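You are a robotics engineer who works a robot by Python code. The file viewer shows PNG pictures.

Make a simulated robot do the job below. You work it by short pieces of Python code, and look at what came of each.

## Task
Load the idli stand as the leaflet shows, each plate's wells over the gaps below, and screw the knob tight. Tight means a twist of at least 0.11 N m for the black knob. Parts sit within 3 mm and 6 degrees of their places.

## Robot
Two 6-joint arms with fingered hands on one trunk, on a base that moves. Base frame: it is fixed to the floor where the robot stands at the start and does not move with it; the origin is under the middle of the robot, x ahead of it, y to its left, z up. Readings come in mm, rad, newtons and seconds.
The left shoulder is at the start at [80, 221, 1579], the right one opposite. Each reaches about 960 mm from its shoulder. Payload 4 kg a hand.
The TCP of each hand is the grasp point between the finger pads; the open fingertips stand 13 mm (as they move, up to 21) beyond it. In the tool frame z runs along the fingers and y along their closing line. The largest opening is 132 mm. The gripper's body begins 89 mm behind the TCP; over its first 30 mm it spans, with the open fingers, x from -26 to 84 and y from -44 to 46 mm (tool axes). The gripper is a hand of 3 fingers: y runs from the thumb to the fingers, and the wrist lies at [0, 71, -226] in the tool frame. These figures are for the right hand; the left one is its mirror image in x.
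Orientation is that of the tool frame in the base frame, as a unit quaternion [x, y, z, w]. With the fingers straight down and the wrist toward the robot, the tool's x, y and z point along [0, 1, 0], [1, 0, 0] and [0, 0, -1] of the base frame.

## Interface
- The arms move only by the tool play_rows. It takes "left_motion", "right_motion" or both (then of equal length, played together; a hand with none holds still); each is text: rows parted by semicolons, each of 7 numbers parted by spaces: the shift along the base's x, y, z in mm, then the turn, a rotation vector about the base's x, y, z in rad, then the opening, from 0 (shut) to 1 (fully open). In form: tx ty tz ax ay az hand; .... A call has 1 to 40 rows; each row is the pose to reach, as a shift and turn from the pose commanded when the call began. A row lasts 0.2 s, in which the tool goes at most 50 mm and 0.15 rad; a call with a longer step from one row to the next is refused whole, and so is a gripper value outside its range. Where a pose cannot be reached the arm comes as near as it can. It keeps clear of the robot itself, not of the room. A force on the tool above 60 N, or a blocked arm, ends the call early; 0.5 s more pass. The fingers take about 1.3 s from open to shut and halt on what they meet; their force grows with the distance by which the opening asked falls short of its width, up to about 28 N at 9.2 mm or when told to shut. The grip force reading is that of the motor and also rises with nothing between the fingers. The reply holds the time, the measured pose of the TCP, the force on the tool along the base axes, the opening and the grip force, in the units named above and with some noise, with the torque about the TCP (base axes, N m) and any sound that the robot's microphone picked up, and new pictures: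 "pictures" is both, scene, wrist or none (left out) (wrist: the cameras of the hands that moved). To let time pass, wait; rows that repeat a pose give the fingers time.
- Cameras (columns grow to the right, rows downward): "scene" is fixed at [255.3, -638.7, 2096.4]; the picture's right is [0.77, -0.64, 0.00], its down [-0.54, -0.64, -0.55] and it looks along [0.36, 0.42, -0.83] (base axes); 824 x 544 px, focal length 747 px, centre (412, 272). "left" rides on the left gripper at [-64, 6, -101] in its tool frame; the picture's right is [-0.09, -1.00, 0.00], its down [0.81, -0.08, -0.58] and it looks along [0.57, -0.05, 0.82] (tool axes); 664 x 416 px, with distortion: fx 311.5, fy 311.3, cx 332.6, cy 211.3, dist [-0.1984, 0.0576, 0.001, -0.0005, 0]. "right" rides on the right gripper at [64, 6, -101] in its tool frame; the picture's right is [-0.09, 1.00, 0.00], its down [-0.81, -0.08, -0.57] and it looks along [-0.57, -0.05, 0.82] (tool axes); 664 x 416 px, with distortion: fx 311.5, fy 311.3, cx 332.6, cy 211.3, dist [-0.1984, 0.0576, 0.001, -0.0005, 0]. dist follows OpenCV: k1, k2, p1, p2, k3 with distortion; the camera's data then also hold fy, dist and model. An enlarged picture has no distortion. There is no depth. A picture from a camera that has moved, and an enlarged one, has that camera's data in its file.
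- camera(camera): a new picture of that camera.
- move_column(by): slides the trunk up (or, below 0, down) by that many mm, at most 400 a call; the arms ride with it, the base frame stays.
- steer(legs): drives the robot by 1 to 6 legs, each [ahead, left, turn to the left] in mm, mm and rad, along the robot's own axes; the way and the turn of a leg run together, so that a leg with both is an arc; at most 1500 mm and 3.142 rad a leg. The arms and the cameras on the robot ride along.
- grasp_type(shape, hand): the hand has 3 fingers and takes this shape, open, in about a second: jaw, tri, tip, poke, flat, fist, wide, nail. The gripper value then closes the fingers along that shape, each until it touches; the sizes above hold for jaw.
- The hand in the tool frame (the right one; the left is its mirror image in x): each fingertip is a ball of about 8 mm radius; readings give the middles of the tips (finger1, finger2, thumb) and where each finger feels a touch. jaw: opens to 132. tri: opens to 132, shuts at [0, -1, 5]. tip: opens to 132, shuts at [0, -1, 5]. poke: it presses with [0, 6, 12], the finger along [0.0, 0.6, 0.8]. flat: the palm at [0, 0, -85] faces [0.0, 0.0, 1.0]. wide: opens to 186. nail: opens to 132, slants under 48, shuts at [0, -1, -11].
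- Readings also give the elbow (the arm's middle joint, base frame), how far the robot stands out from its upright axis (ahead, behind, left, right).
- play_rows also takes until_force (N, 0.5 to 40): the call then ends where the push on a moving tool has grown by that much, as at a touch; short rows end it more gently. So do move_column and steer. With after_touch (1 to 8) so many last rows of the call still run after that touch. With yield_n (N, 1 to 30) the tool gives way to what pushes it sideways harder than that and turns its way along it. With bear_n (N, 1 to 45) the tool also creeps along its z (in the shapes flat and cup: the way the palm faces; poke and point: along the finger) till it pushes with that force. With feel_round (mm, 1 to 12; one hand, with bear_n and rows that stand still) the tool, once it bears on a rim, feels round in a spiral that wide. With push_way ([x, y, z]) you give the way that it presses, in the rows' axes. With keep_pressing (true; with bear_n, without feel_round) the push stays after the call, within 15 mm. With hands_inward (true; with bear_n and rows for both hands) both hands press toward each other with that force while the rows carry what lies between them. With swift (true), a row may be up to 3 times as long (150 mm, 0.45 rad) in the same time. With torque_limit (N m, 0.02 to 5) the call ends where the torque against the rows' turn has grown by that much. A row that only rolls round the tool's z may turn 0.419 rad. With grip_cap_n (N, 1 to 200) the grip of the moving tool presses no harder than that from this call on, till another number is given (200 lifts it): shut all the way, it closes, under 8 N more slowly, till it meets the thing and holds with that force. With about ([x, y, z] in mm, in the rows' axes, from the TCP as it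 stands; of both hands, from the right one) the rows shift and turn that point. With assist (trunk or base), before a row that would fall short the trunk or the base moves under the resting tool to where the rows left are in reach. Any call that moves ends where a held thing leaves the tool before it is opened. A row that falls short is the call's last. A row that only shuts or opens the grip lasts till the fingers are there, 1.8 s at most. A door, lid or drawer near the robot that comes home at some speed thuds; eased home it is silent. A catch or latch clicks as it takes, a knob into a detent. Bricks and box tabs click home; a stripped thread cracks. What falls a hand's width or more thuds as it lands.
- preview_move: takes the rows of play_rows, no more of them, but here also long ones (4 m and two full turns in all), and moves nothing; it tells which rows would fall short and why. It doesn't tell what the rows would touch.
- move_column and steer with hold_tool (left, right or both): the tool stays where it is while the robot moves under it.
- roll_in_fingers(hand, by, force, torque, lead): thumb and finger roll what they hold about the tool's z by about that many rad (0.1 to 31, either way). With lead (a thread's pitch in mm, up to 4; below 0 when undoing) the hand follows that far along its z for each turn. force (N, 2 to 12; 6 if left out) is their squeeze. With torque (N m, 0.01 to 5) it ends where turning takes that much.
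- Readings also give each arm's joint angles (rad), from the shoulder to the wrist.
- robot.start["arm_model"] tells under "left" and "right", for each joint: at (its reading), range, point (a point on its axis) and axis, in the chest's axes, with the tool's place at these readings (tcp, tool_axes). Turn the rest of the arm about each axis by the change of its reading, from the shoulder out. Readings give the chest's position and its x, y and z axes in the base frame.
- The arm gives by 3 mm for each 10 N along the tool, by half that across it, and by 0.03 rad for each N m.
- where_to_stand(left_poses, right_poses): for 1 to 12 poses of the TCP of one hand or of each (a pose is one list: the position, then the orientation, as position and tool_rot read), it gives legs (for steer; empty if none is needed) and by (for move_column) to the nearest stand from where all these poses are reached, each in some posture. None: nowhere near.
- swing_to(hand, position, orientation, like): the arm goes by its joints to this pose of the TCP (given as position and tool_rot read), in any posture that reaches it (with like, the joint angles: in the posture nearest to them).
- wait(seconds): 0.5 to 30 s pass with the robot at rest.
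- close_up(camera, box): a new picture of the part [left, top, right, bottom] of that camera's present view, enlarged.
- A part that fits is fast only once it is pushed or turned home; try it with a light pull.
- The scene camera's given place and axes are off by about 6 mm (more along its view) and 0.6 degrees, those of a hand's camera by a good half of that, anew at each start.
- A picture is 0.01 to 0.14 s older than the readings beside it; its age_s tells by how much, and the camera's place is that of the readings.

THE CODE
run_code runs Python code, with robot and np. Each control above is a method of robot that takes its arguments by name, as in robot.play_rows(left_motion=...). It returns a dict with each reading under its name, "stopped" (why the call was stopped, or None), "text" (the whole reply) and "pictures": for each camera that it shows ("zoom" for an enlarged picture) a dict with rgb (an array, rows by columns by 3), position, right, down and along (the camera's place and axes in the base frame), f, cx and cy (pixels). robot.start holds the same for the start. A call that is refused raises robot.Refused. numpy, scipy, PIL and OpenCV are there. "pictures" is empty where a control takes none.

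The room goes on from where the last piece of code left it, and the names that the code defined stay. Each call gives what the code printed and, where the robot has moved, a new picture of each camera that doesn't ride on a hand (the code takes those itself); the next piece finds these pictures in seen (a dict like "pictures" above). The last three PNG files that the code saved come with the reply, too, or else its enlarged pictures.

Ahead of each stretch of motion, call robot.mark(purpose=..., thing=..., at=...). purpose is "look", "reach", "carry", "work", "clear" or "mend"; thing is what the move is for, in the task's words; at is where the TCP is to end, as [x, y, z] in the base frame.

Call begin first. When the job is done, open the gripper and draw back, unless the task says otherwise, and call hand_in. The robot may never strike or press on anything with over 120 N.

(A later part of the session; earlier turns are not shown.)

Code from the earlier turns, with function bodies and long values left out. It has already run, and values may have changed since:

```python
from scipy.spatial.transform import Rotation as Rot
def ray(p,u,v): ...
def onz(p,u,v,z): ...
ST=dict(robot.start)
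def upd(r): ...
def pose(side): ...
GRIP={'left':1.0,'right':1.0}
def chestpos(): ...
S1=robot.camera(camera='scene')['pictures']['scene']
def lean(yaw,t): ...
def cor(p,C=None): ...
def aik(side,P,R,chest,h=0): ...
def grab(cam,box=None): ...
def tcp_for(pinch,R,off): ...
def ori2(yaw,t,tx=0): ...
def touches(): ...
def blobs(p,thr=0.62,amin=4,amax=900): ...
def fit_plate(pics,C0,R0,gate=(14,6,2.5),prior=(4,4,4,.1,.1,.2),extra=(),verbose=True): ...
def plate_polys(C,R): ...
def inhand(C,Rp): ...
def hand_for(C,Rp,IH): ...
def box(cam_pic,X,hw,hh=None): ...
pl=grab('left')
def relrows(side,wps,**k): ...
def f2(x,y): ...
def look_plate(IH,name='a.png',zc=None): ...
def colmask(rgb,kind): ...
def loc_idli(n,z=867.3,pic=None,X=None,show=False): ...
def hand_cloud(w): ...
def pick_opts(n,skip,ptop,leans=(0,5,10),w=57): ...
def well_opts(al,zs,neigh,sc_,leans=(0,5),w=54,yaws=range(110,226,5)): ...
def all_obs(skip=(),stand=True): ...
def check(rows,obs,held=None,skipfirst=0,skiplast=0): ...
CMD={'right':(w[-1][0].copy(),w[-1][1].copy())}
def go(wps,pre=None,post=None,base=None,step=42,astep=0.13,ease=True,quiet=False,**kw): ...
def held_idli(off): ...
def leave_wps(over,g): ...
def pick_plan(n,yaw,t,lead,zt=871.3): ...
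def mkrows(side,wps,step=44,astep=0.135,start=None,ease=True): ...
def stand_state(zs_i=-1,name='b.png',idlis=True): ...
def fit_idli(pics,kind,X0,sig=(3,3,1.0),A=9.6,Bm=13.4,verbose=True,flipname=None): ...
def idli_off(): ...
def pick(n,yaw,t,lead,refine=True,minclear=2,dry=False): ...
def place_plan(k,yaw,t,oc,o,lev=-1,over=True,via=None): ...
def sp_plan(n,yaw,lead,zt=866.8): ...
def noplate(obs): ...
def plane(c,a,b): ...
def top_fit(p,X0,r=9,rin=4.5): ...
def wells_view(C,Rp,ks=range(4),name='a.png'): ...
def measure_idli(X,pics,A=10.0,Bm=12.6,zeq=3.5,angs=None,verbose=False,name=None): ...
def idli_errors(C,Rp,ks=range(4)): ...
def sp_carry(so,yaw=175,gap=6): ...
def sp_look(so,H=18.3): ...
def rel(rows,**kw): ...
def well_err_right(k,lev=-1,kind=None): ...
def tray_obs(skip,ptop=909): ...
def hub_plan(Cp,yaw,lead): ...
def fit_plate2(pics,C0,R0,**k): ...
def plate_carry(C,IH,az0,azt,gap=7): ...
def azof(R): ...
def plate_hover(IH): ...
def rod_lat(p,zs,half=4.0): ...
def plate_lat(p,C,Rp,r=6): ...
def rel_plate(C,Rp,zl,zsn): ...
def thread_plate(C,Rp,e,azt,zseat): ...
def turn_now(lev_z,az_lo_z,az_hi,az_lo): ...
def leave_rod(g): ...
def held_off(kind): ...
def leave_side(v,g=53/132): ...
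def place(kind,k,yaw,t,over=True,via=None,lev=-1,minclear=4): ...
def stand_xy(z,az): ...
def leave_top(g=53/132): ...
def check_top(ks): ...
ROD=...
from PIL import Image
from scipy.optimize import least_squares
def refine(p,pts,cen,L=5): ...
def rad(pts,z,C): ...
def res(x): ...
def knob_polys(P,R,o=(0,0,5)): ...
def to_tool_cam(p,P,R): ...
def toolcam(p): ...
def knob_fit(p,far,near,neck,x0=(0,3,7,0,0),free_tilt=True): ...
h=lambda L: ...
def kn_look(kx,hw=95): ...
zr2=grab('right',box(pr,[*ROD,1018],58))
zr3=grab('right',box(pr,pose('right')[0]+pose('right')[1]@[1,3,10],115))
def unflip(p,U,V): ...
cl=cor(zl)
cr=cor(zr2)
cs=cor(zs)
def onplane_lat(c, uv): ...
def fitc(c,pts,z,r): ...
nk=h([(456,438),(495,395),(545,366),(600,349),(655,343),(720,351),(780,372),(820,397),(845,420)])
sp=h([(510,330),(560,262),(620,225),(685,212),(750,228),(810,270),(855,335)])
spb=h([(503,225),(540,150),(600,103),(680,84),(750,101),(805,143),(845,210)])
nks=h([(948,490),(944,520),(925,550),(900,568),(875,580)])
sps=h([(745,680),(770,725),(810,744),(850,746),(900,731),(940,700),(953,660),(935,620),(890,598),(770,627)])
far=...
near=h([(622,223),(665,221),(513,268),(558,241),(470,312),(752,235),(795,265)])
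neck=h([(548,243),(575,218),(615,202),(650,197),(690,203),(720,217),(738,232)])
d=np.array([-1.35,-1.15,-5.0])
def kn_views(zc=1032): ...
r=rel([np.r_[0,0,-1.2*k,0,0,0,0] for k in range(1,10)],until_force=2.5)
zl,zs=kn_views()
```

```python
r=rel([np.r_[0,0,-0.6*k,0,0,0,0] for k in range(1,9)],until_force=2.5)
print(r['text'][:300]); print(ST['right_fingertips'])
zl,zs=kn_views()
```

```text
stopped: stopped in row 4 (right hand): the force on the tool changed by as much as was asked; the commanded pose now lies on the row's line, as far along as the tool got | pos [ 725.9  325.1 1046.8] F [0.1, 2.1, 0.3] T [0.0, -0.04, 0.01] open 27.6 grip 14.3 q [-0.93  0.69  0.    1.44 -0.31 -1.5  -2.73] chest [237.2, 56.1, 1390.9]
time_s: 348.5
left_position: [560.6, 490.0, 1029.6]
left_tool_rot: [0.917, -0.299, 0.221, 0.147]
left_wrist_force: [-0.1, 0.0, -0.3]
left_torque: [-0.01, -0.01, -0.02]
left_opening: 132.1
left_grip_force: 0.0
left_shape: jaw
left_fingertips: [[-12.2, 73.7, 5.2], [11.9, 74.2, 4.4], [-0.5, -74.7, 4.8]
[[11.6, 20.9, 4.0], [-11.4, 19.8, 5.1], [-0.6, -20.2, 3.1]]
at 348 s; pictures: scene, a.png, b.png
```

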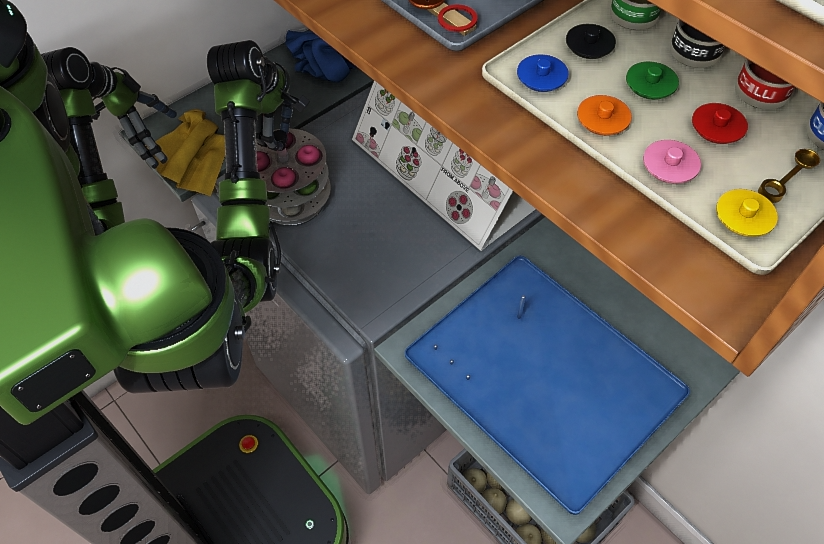

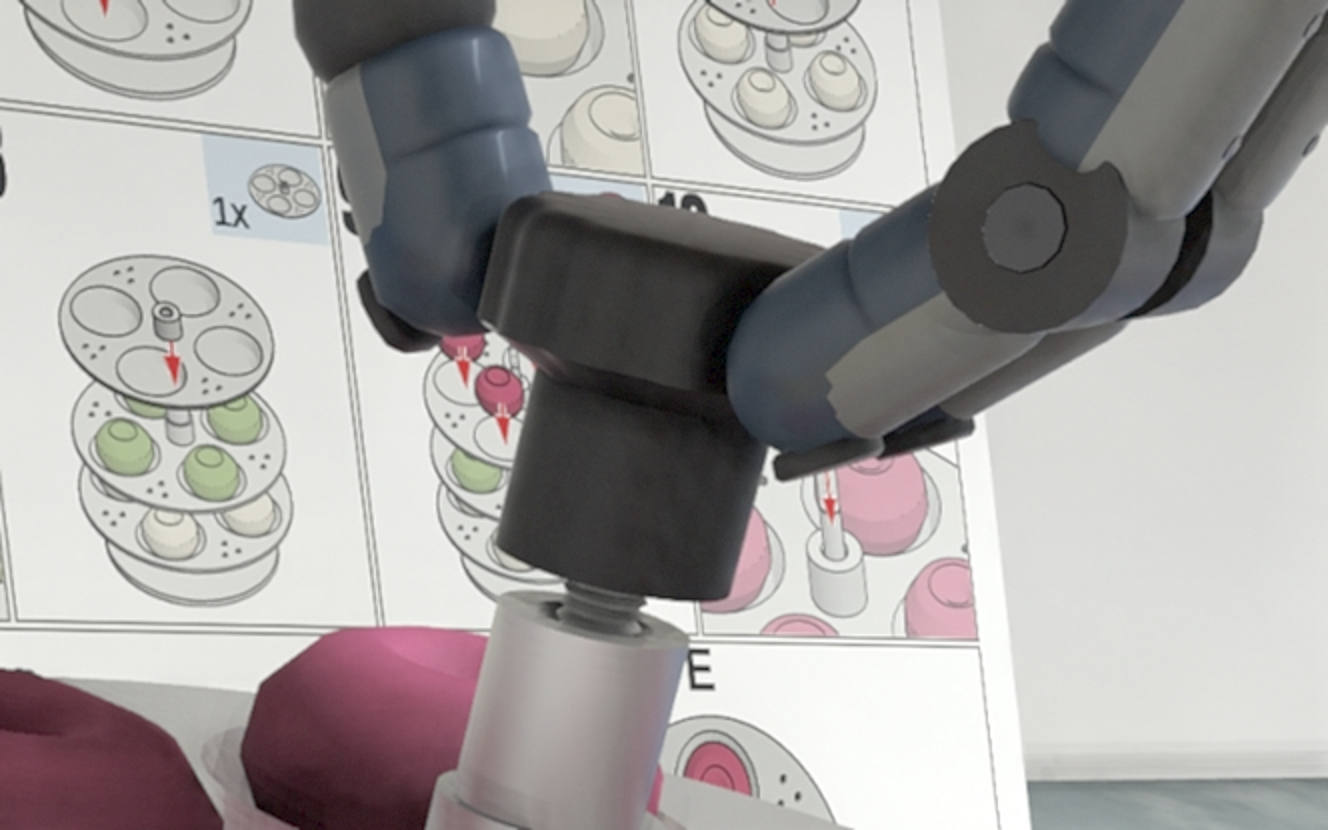

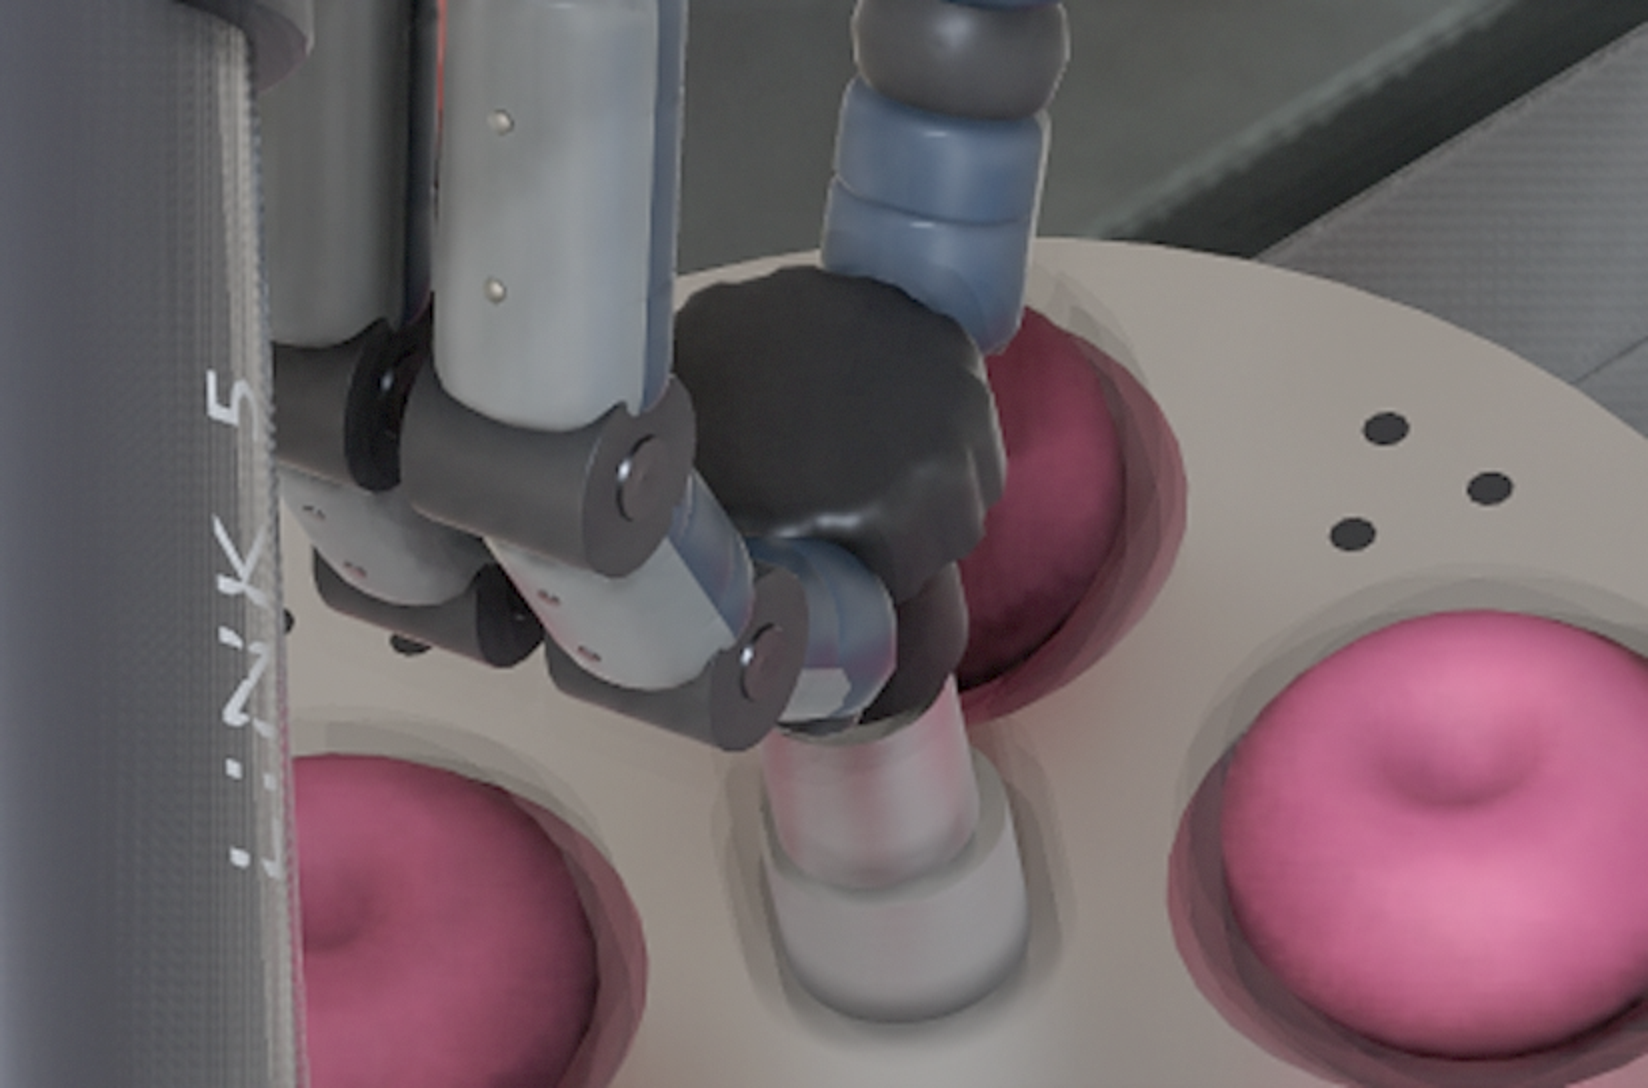

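```python
robot.mark(purpose='work',thing='knob',at=[float(x) for x in pose('right')[0]+[0,0,-2]])
r=upd(robot.roll_in_fingers(hand='right',by=9.4,force=6,torque=0.1,lead=1.25))
CMD['right']=pose('right'); GRIP['right']=ST['right_opening']/132
print(r['text'])
zl,zs=kn_views()
```

```text
time_s: 413.9
left_position: [560.6, 489.8, 1029.7]
left_tool_rot: [0.917, -0.299, 0.221, 0.147]
left_wrist_force: [0.0, 0.0, 0.1]
left_mean force: [0.05, 0.11, -0.06]
left_torque: [0.01, -0.05, -0.03]
left_opening: 132.1
left_grip_force: 0.1
left_shape: jaw
left_fingertips: [[-12.2, 73.7, 5.2], [11.9, 74.2, 4.4], [-0.5, -74.7, 4.8]]
left_joint angles: [1.101, -0.058, 0.0, 2.435, 0.517, -1.791, -2.847]
left_elbow: [323.7, 289.1, 1013.3]
right_position: [725.7, 324.5, 1046.8]
right_tool_rot: [-0.535, 0.845, -0.002, 0.003]
right_wrist_force: [0.7, 0.5, -0.4]
right_mean force: [-0.51, -0.22, 0.23]
right_torque: [-0.03, 0.0, 0.01]
right_opening: 35.8
right_grip_force: 0.0
right_shape: tip
right_fingertips: [[11.8, 26.5, 6.7], [-11.7, 26.8, 5.7], [-0.4, -27.3, 3.8]]
right_joint angles: [-0.991, 0.81, 0.0, 1.206, -0.726, -1.815, -1.963]
right_elbow: [476.2, 81.0, 1157.1]
trunk travel left (down, up): [-643.0, 197.0]
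robot x, y, heading: [236.2, 52.0, 0.0]
stands out: [555.0, 290.0, 543.0, 320.0]
chest position: [237.1, 56.1, 1390.9]
chest axes: [[1.0, 0.0, -0.0017], [0.0, 1.0, -0.0019], [0.0017, 0.0019, 1.0]]
fingers rolled: 5.76
strokes: 10
at 414 s; pictures: scene, a.png, b.png
```

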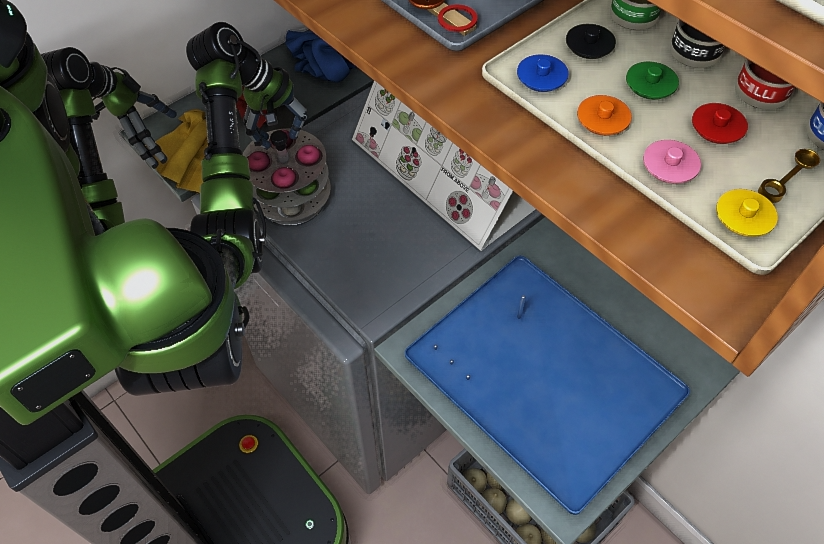

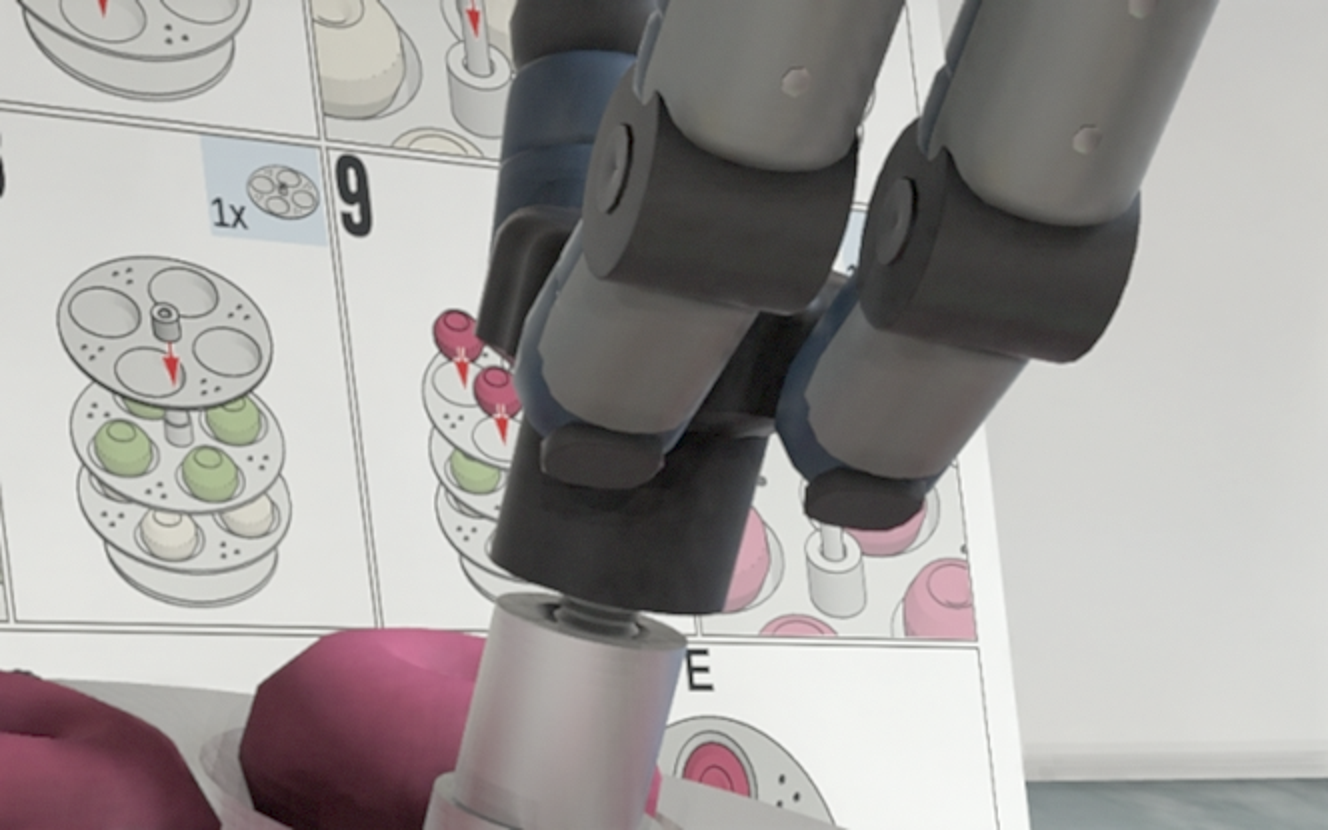

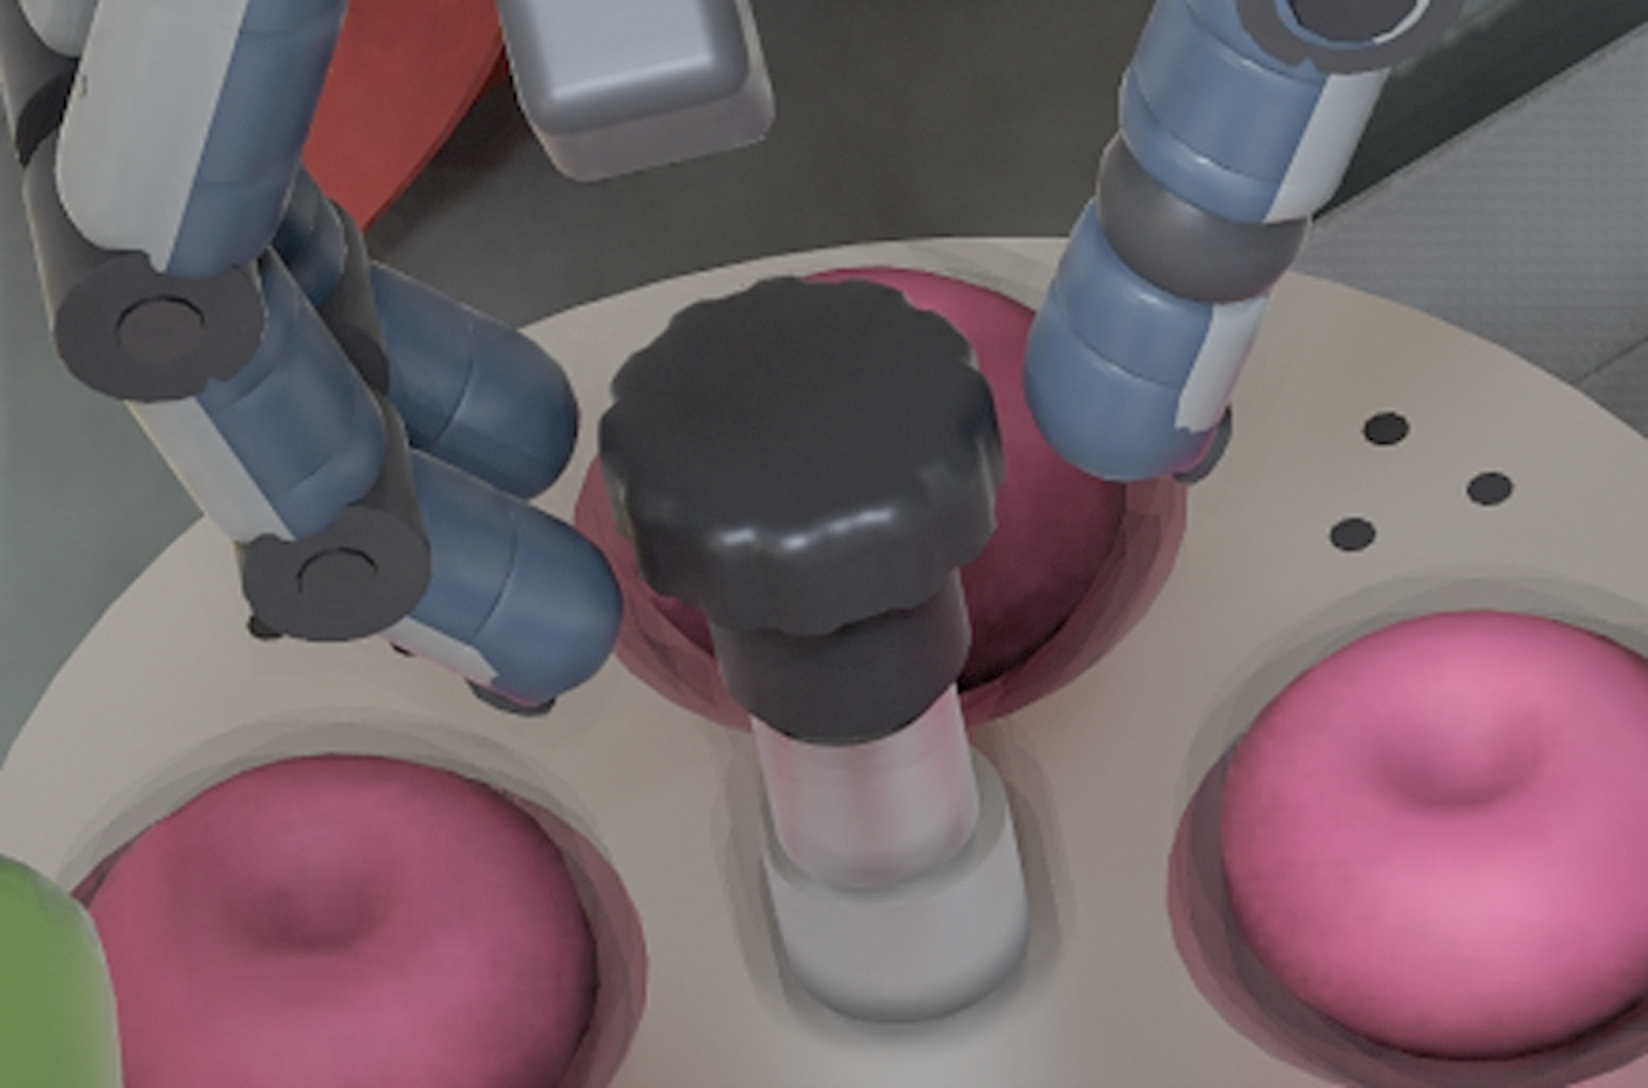

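```python
print([ (j['range']) for j in robot.start['arm_model']['right']['joints']] if 'joints' in robot.start['arm_model']['right'] else robot.start['arm_model']['right'])
P,R=pose('right'); print(P,np.degrees(np.arctan2(R[1,1],R[0,1]))%360,R[:,2])
c0=chestpos()
for dz in(0,60,120,190):
    out=[]
    for yaw in range(80,261,10):
        Rr=lean(yaw,0); Pp=tcp_for([*ROD,1040],Rr,[0,2.5,5])
        try: out.append((yaw,round(float(aik('right',Pp,Rr,c0+np.array([0,0,dz]))[1]),2)))
        except Exception as e: out.append((yaw,None))
    print(dz,out)
```

```text
{'at': [0.19356, 0.73985, 0.0, 0.60371, -0.13753, -2.02615, -0.20996], 'range': [[-1.8675, 1.8675], [-1.15192, 2.16421], [0.0, 0.0], [0.03491, 2.56563], [-2.86234, 2.86234], [-2.00713, 2.00713], [-3.00197, 3.00197]], 'point': [[73.4, -219.9, 104.2], [73.8, -220.0, 0.6], [148.6, -234.6, -82.2], [350.4, -274.1, -249.7], [446.9, -293.0, -311.0], [669.4, -336.6, -362.5], [624.8, -336.6, -416.4]], 'axis': [[0.0039, -0.0005, -1.0], [-0.1923, -0.9813, -0.0002], [0.0, 0.0, 0.0], [-0.1923, -0.9813, -0.0002], [0.957, -0.1875, -0.2215], [-0.1607, -0.9779, 0.1334], [-0.6378, -0.0002, -0.7702]], 'slides': [False, False, False, False, False, False, False], 'tcp': [600.2, -336.7, -588.5], 'tool_axes': [[0.0001, 1.0, -0.0004], [1.0, -0.0001, 0.0065], [0.0065, -0.0004, -1.0]]}
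[ 725.7  324.5 1046.8] 154.67820127763304 [ 0.007 -0.    -1.   ]
0 [(80, -0.31), (90, -0.27), (100, -0.22), (110, -0.16), (120, -0.09), (130, -0.01), (140, 0.07), (150, 0.15), (160, 0.23), (170, 0.31), (180, 0.38), (190, 0.44), (200, 0.35), (210, 0.19), (220, 0.03), (230, -0.14), (240, 0.02), (250, 0.19), (260, 0.35)]
60 [(80, -0.1), (90, -0.12), (100, -0.09), (110, -0.04), (120, 0.02), (130, 0.09), (140, 0.17), (150, 0.25), (160, 0.34), (170, 0.42), (180, 0.49), (190, 0.56), (200, 0.4), (210, 0.22), (220, 0.04), (230, -0.14), (240, 0.04), (250, 0.22), (260, 0.4)]
120 [(80, -0.15), (90, -0.13), (100, -0.11), (110, 0.06), (120, 0.16), (130, 0.22), (140, 0.29), (150, 0.37), (160, 0.46), (170, 0.54), (180, 0.62), (190, 0.64), (200, 0.45), (210, 0.26), (220, 0.07), (230, -0.14), (240, 0.06), (250, 0.26), (260, 0.45)]
190 [(80, -0.24), (90, -0.22), (100, -0.19), (110, -0.17), (120, -0.14), (130, -0.1), (140, 0.1), (150, 0.21), (160, 0.31), (170, 0.41), (180, 0.5), (190, 0.58), (200, 0.54), (210, 0.32), (220, 0.1), (230, -0.14), (240, 0.09), (250, 0.32), (260, 0.53)]
at 414 s; pictures: none, as the robot has not moved
```

```python
KO=np.array([0,1.6,0]); AX=np.array([724.3,324.15])
def yaw_of(R): return np.degrees(np.arctan2(R[1,1],R[0,1]))%360
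def kpose(yaw,z):
    R=lean(yaw,0); return tcp_for([*AX,z],R,KO),R
def krows(seq):
    P0,R0=CMD['right']; out=[]
    for yaw,z,g in seq:
        P,R=kpose(yaw,z); out.append(np.r_[P-P0,Rot.from_matrix(R@R0.T).as_rotvec(),g])
    return np.array(out)
def sweep(y0,y1,n):
    w=np.ones(n); w[0]=w[-1]=.6; return y0+(y1-y0)*np.cumsum(w)/w.sum()
def gapnow():
    zl=grab('left',box(pl,[*ROD,1018],26))
    im=(np.clip((zl['rgb']/255.)**0.6,0,1)*255).astype('uint8')[::-1,::-1]; Image.fromarray(im).resize((im.shape[1]*2,im.shape[0]*2),Image.BICUBIC).save('a.png'); return zl
YH,YL,OP=212,137,0.29
ZK=1046.0
robot.mark(purpose='work',thing='knob',at=[float(x) for x in kpose(YL,ZK)[0]])
y0=yaw_of(CMD['right'][1])
r=rel(krows([(y,ZK,OP) for y in sweep(y0,YH,8)]+[(YH,ZK,0)]),grip_cap_n=8)
print(ST['right_fingertips'],ST.get('right_touch'))
ys=sweep(YH,YL,10)
r=rel(krows([(y,ZK-1.25*(YH-y)/360,0) for y in ys]),torque_limit=0.1)
ZK-=1.25*(YH-yaw_of(CMD['right'][1]))/360
print(ST['right_fingertips'],ST.get('right_touch'))
zl,zs=kn_views()
```

```text
stopped: None | pos [ 724.9  324.4 1043.6] F [-1.2, -0.4, 0.1] T [-0.06, 0.0, 0.03] open 26.5 grip 5.9 q [-0.92  0.67  0.    1.47 -0.22 -1.47 -2.84] chest [237.1, 55.8, 1390.9]
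[[12.1, 20.6, 4.4], [-11.4, 20.8, 5.4], [0.6, -21.7, 3.6]] [[8.4, 14.5, 6.0], [-8.6, 15.3, 6.0], [-1.1, -14.6, 5.1]]
stopped: None | pos [ 725.   323.2 1043.5] F [0.2, 0.7, -0.7] T [0.0, 0.06, 0.03] open 26.2 grip 7.9 q [-0.99  0.87  0.    1.08 -0.76 -1.96 -1.7 ] chest [237.3, 56.4, 1390.9]
[[12.2, 20.0, 5.7], [-11.4, 20.8, 5.4], [0.6, -21.7, 3.6]] [[6.8, 15.0, 5.7], [-8.6, 16.0, 6.2], [-1.7, -15.2, 3.8]]
at 419 s; pictures: scene, a.png, b.png
```

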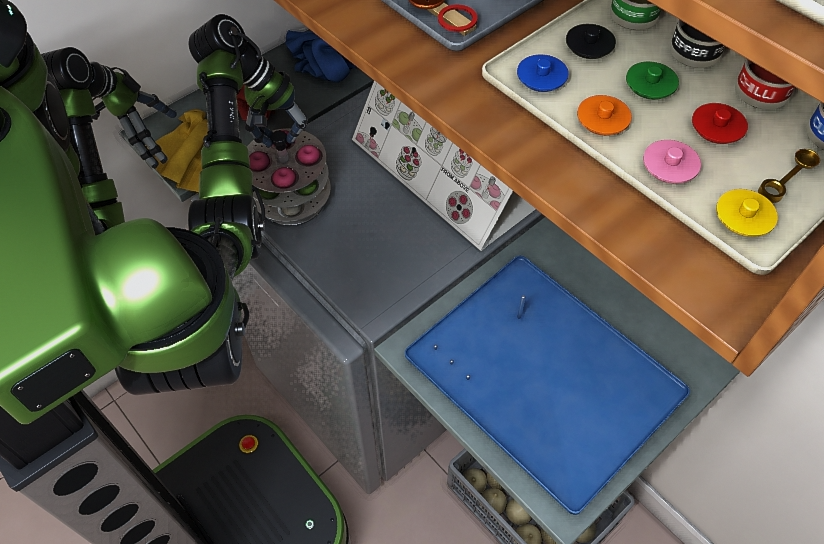

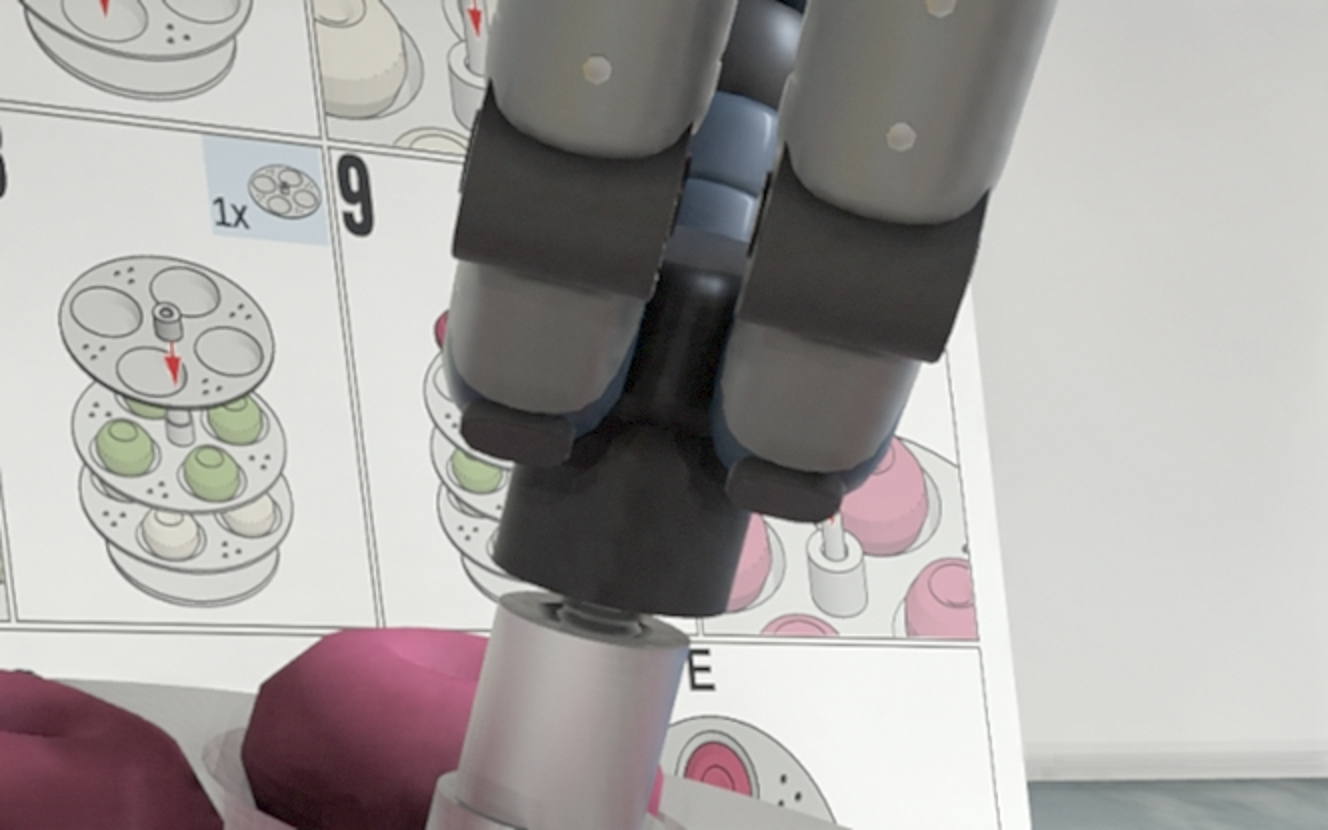

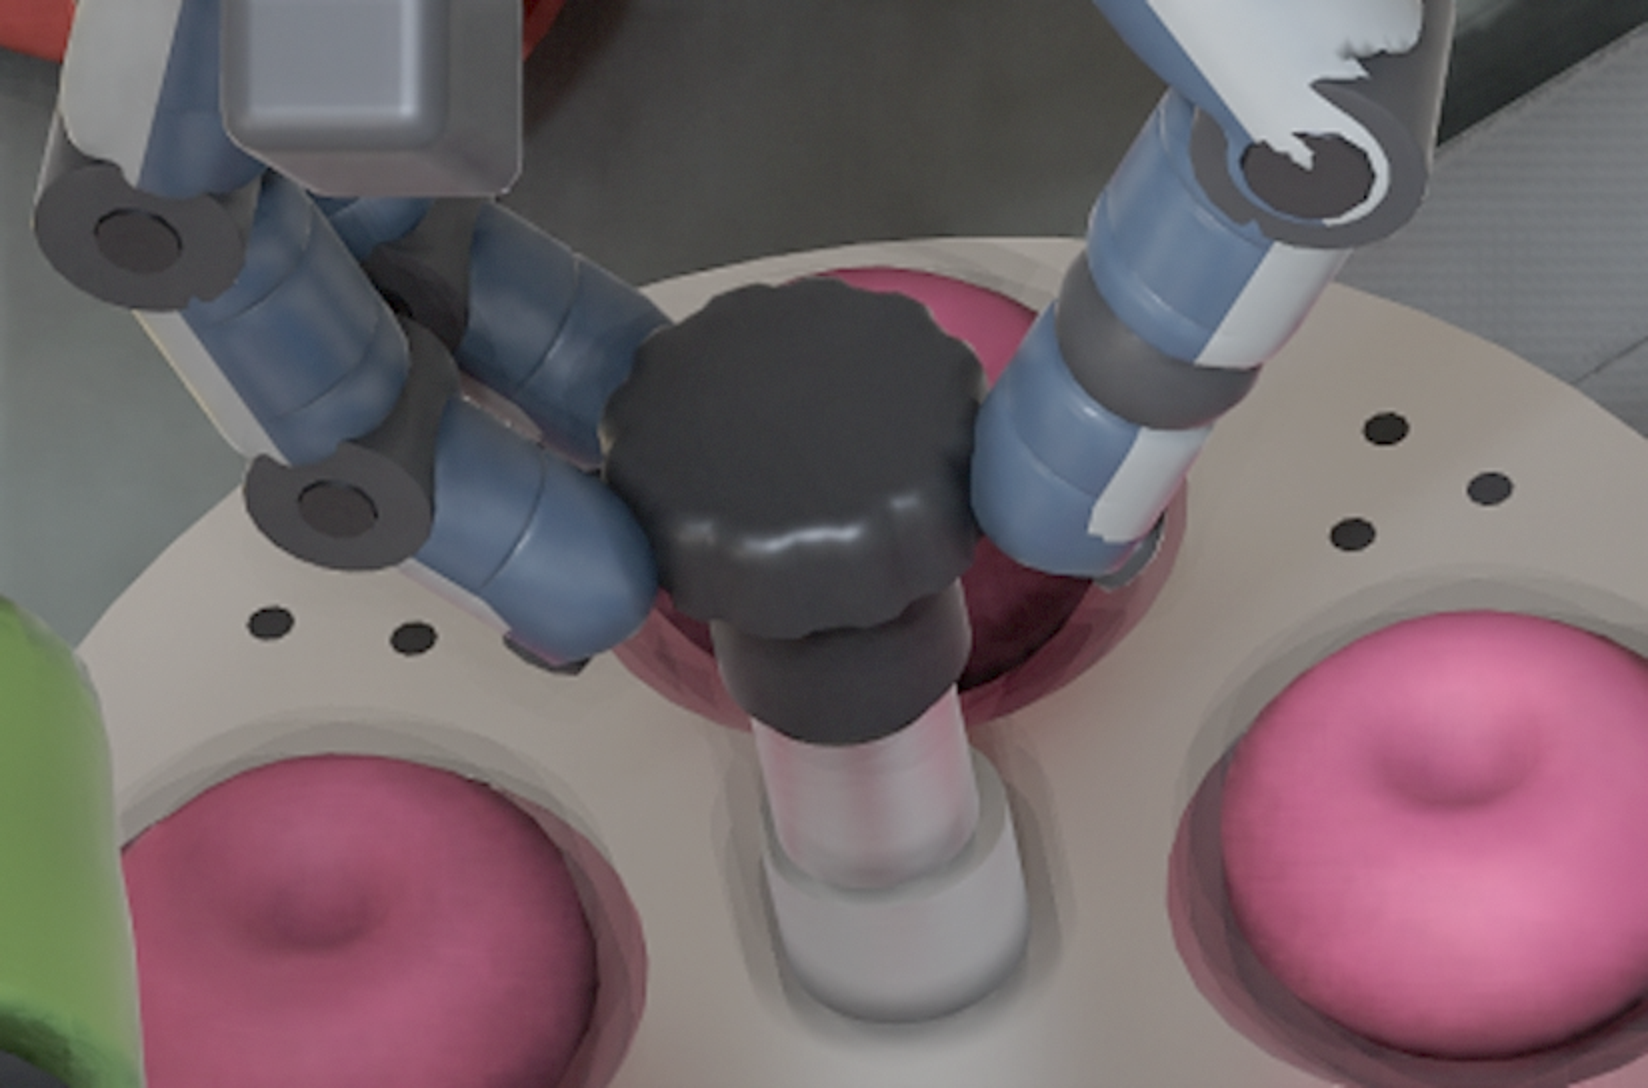

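```python
ZK+=1.5
def stroke(cap=8,tl=0.1,n=10):
    global ZK
    y0=yaw_of(CMD['right'][1]); P0,R0=CMD['right']
    m=max(2,int(np.ceil((YH-y0)/8.3+0.8)))
    rows=np.vstack([np.r_[np.zeros(6),OP],krows([(y,ZK,OP) for y in sweep(y0,YH,m)]+[(YH,ZK,0)])])
    r=rel(rows,grip_cap_n=cap)
    if r['stopped']: return r
    r=rel(krows([(y,ZK-1.25*(YH-y)/360,0) for y in sweep(YH,YL,n)]),torque_limit=tl)
    ZK-=1.25*(YH-yaw_of(CMD['right'][1]))/360
    return r
robot.mark(purpose='work',thing='knob',at=[float(x) for x in kpose(YL,ZK-3)[0]])
for i in range(6):
    r=stroke()
    if r['stopped'] or np.linalg.norm(r['right_wrist_force'])>5: break
print(i,ST['right_fingertips'],ST.get('right_touch'))
zl,zs=kn_views()
```

```text
stopped: None | pos [ 724.3  325.5 1046.3] F [-0.9, -0.4, 0.3] T [0.0, -0.01, 0.0] open 25.6 grip 8.0 q [-0.92  0.67  0.    1.47 -0.23 -1.48 -2.84] chest [237.1, 55.8, 1390.9]
stopped: None | pos [ 724.8  323.9 1045.4] F [0.2, 2.1, 0.4] T [-0.01, -0.02, 0.01] open 25.5 grip 8.2 q [-0.99  0.88  0.    1.08 -0.76 -1.96 -1.7 ] chest [237.4, 56.4, 1390.9]
stopped: None | pos [ 723.8  324.2 1046.4] F [-0.2, -0.1, 0.5] T [0.05, -0.02, -0.02] open 24.6 grip 7.5 q [-0.92  0.67  0.    1.47 -0.23 -1.48 -2.84] chest [237.1, 55.9, 1390.9]
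stopped: None | pos [ 726.   324.6 1045.8] F [-0.6, 0.6, 1.6] T [0.01, 0.03, 0.02] open 24.4 grip 7.7 q [-0.99  0.88  0.    1.08 -0.76 -1.96 -1.7 ] chest [237.1, 56.3, 1391.0]
stopped: None | pos [ 724.   326.7 1045.8] F [-0.6, 0.4, -0.3] T [-0.01, -0.02, 0.0] open 26.5 grip 5.8 q [-0.92  0.67  0.    1.47 -0.23 -1.47 -2.84] chest [237.0, 55.8, 1390.9]
stopped: None | pos [ 723.3  322.6 1044.3] F [0.4, 2.0, 0.2] T [0.05, 0.0, 0.03] open 26.6 grip 7.3 q [-0.99  0.88  0.    1.07 -0.76 -1.96 -1.7 ] chest [238.8, 55.0, 1390.4]
stopped: None | pos [ 724.2  323.8 1046.2] F [0.5, 0.4, -0.3] T [0.0, -0.01, 0.0] open 25.6 grip 6.3 q [-0.92  0.67  0.    1.48 -0.23 -1.47 -2.84] chest [237.4, 55.2, 1388.9]
stopped: None | pos [ 724.4  323.6 1043.6] F [0.6, 1.5, -0.2] T [0.04, 0.0, 0.05] open 26.6 grip 8.2 q [-0.99  0.87  0.    1.08 -0.76 -1.96 -1.7 ] chest [237.6, 55.7, 1388.9]
stopped: None | pos [ 724.9  325.7 1044.6] F [-0.4, 0.2, -0.8] T [0.0, 0.04, 0.02] open 27.2 grip 8.1 q [-0.92  0.67  0.    1.47 -0.23 -1.47 -2.84] chest [237.5, 55.3, 1388.9]
stopped: None | pos [ 725.   322.8 1044.7] F [-0.3, 1.3, 0.2] T [0.02, 0.01, 0.0] open 27.2 grip 7.7 q [-0.99  0.87  0.    1.08 -0.76 -1.96 -1.7 ] chest [237.6, 55.7, 1388.9]
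stopped: None | pos [ 724.8  325.6 1044.2] F [0.1, 0.8, 0.3] T [-0.02, 0.02, 0.01] open 27.1 grip 8.4 q [-0.92  0.67  0.    1.47 -0.23 -1.47 -2.84] chest [237.6, 55.4, 1388.9]
stopped: None | pos [ 724.7  323.5 1043.1] F [1.0, 0.8, 0.1] T [0.01, -0.01, 0.04] open 27.0 grip 8.3 q [-0.99  0.87  0.    1.08 -0.76 -1.96 -1.7 ] chest [237.6, 55.7, 1388.9]
5 [[12.7, 21.0, 3.5], [-12.4, 20.0, 5.5], [-0.3, -21.0, 4.1]] [[8.1, 16.7, 5.6], [-8.1, 16.0, 6.1], [-0.5, -14.8, 4.2]]
at 462 s; pictures: scene, a.png, b.png
```

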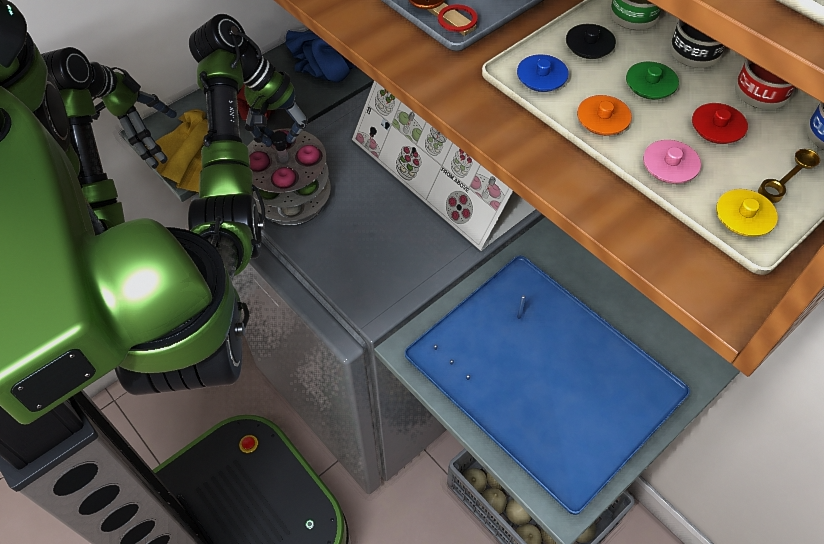

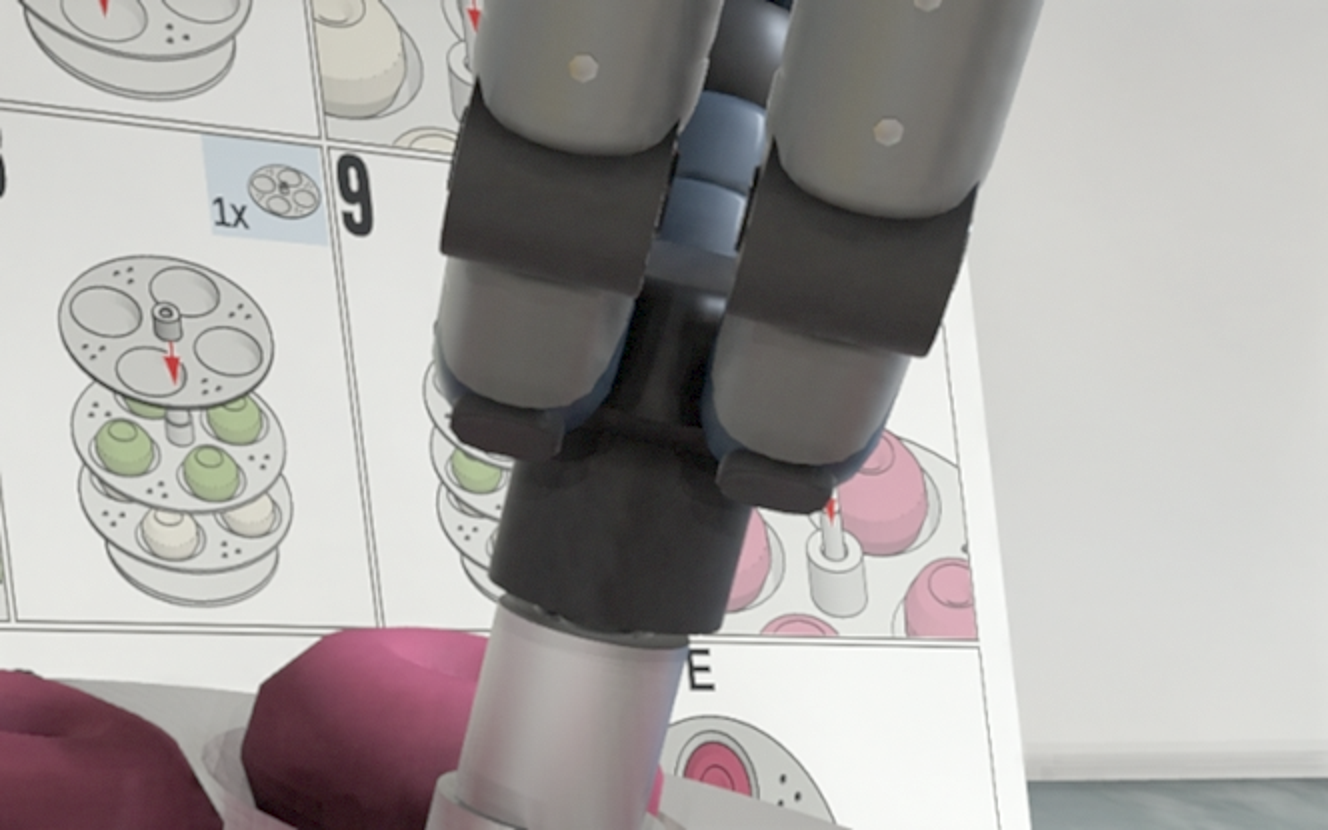

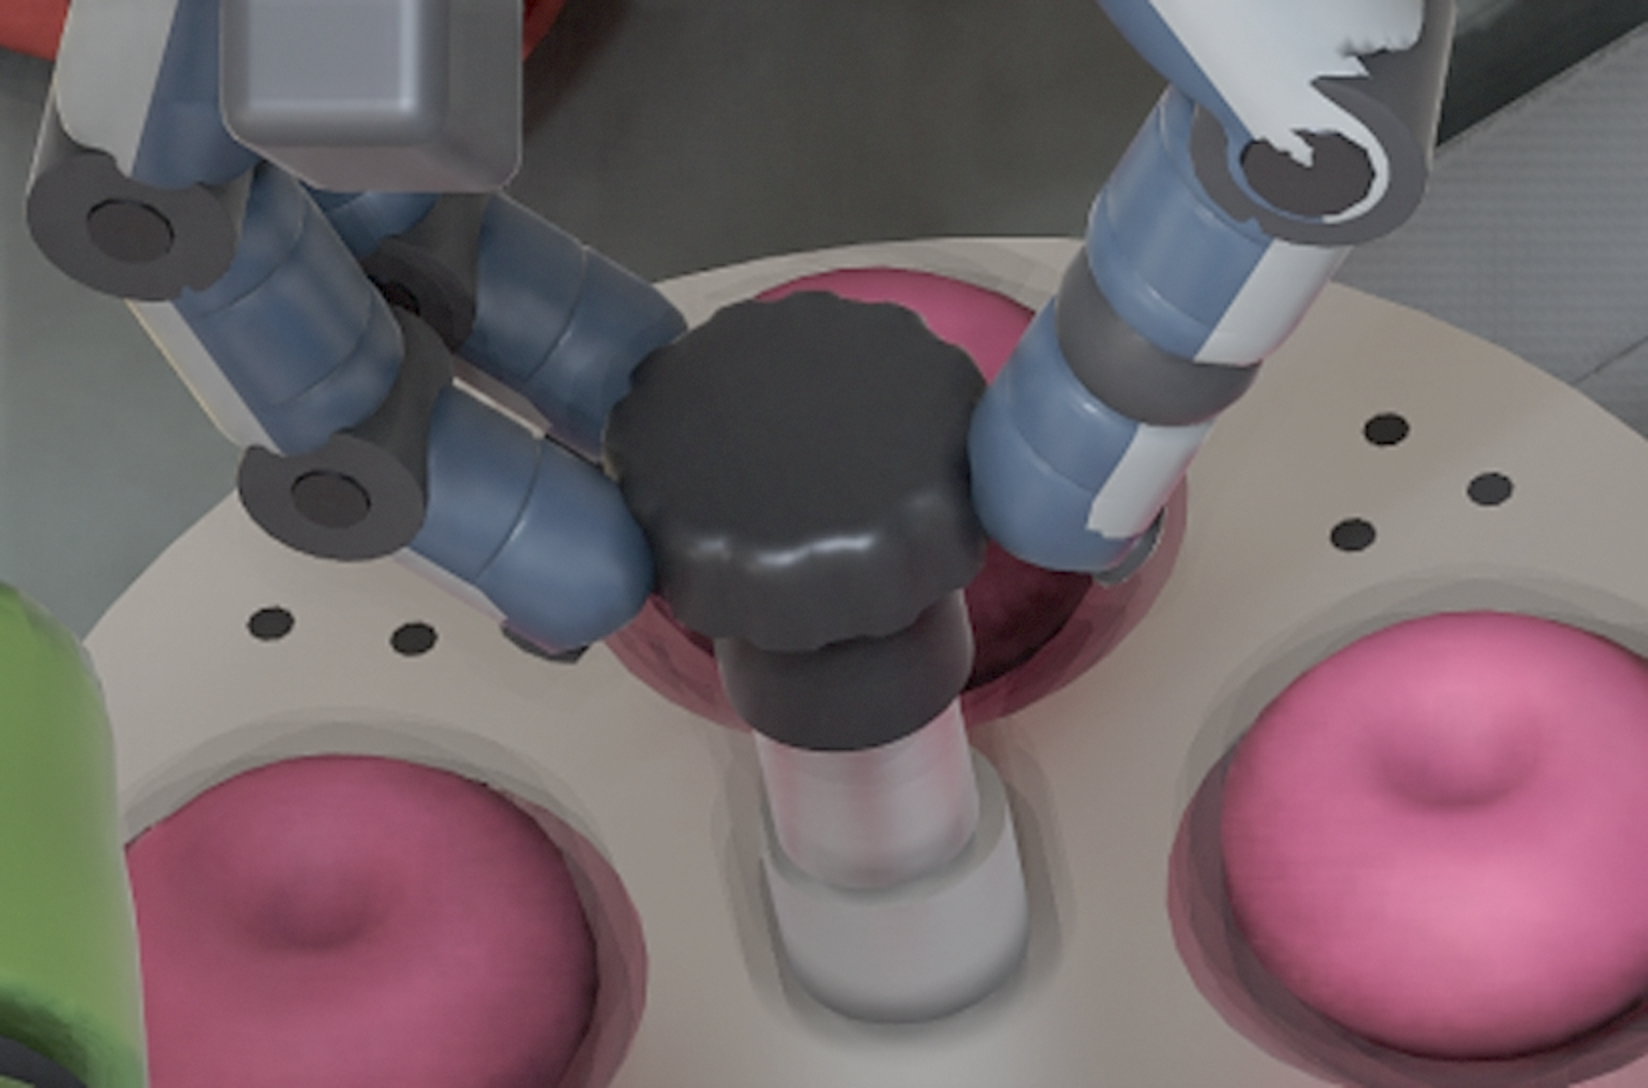

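```python
from scipy import ndimage as ndi
def holes():
    zs=grab('scene',box(S1,[*ROD,1030],24,24)); g=zs['rgb'].astype(float).mean(2); c=cor(zs); out=[]
    m=(g<45); lab,n=ndi.label(m)
    for k in range(1,n+1):
        yy,xx=np.nonzero(lab==k)
        if 150<len(yy)<450 and np.ptp(xx)<30 and np.ptp(yy)<25:
            X=onz(c,xx.mean(),yy.mean(),981.2)[:2]-ROD; out.append((round(np.degrees(np.arctan2(X[1],X[0])),2),round(np.linalg.norm(X),2)))
    return sorted(out)
H0=holes(); print(H0)
def turned(H):
    d=[]
    for a,r_ in H:
        k=min(H0,key=lambda b:abs(b[0]-a)+3*abs(b[1]-r_)); d.append(a-k[0])
    return np.round(d,1)
for i in range(3):
    r=stroke(cap=8,tl=0.08,n=11)
    t=turned(holes()); print('turn',t)
    if r['stopped'] or np.abs(t).max()>1 or r['right_torque'][2]>0.07: break
print(i,ST['right_fingertips'],ST.get('right_touch'))
zl,zs=kn_views()
```

```text
[(np.float64(7.59), np.float64(71.96)), (np.float64(12.58), np.float64(59.95)), (np.float64(17.62), np.float64(71.95)), (np.float64(102.85), np.float64(59.83)), (np.float64(107.84), np.float64(71.88))]
stopped: None | pos [ 724.9  324.7 1045.4] F [1.4, -0.1, 0.2] T [-0.02, 0.02, 0.03] open 26.0 grip 8.0 q [-0.92  0.67  0.    1.47 -0.23 -1.47 -2.84] chest [237.6, 55.4, 1388.9]
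stopped: None | pos [ 724.3  322.8 1044. ] F [0.2, 0.3, 0.4] T [-0.03, -0.04, 0.02] open 26.6 grip 7.9 q [-0.99  0.87  0.    1.08 -0.76 -1.96 -1.7 ] chest [237.7, 55.6, 1388.9]
turn [0. 0. 0. 0. 0.]
stopped: None | pos [ 724.3  325.5 1045.1] F [1.3, -0.4, 0.2] T [-0.02, 0.0, 0.05] open 26.8 grip 7.8 q [-0.92  0.67  0.    1.47 -0.23 -1.47 -2.84] chest [237.5, 55.2, 1388.9]
stopped: None | pos [ 724.5  323.  1043.5] F [1.7, -0.4, 0.3] T [0.06, 0.02, 0.08] open 26.7 grip 8.0 q [-0.99  0.87  0.    1.08 -0.76 -1.96 -1.7 ] chest [237.8, 55.4, 1388.9]
turn [0. 0. 0. 0. 0.]
1 [[11.5, 20.8, 4.7], [-12.4, 20.8, 4.3], [-0.1, -20.5, 3.7]] [[7.6, 14.9, 5.2], [-8.5, 15.0, 6.3], [-1.3, -14.7, 3.7]]
at 477 s; pictures: scene, a.png, b.png
```

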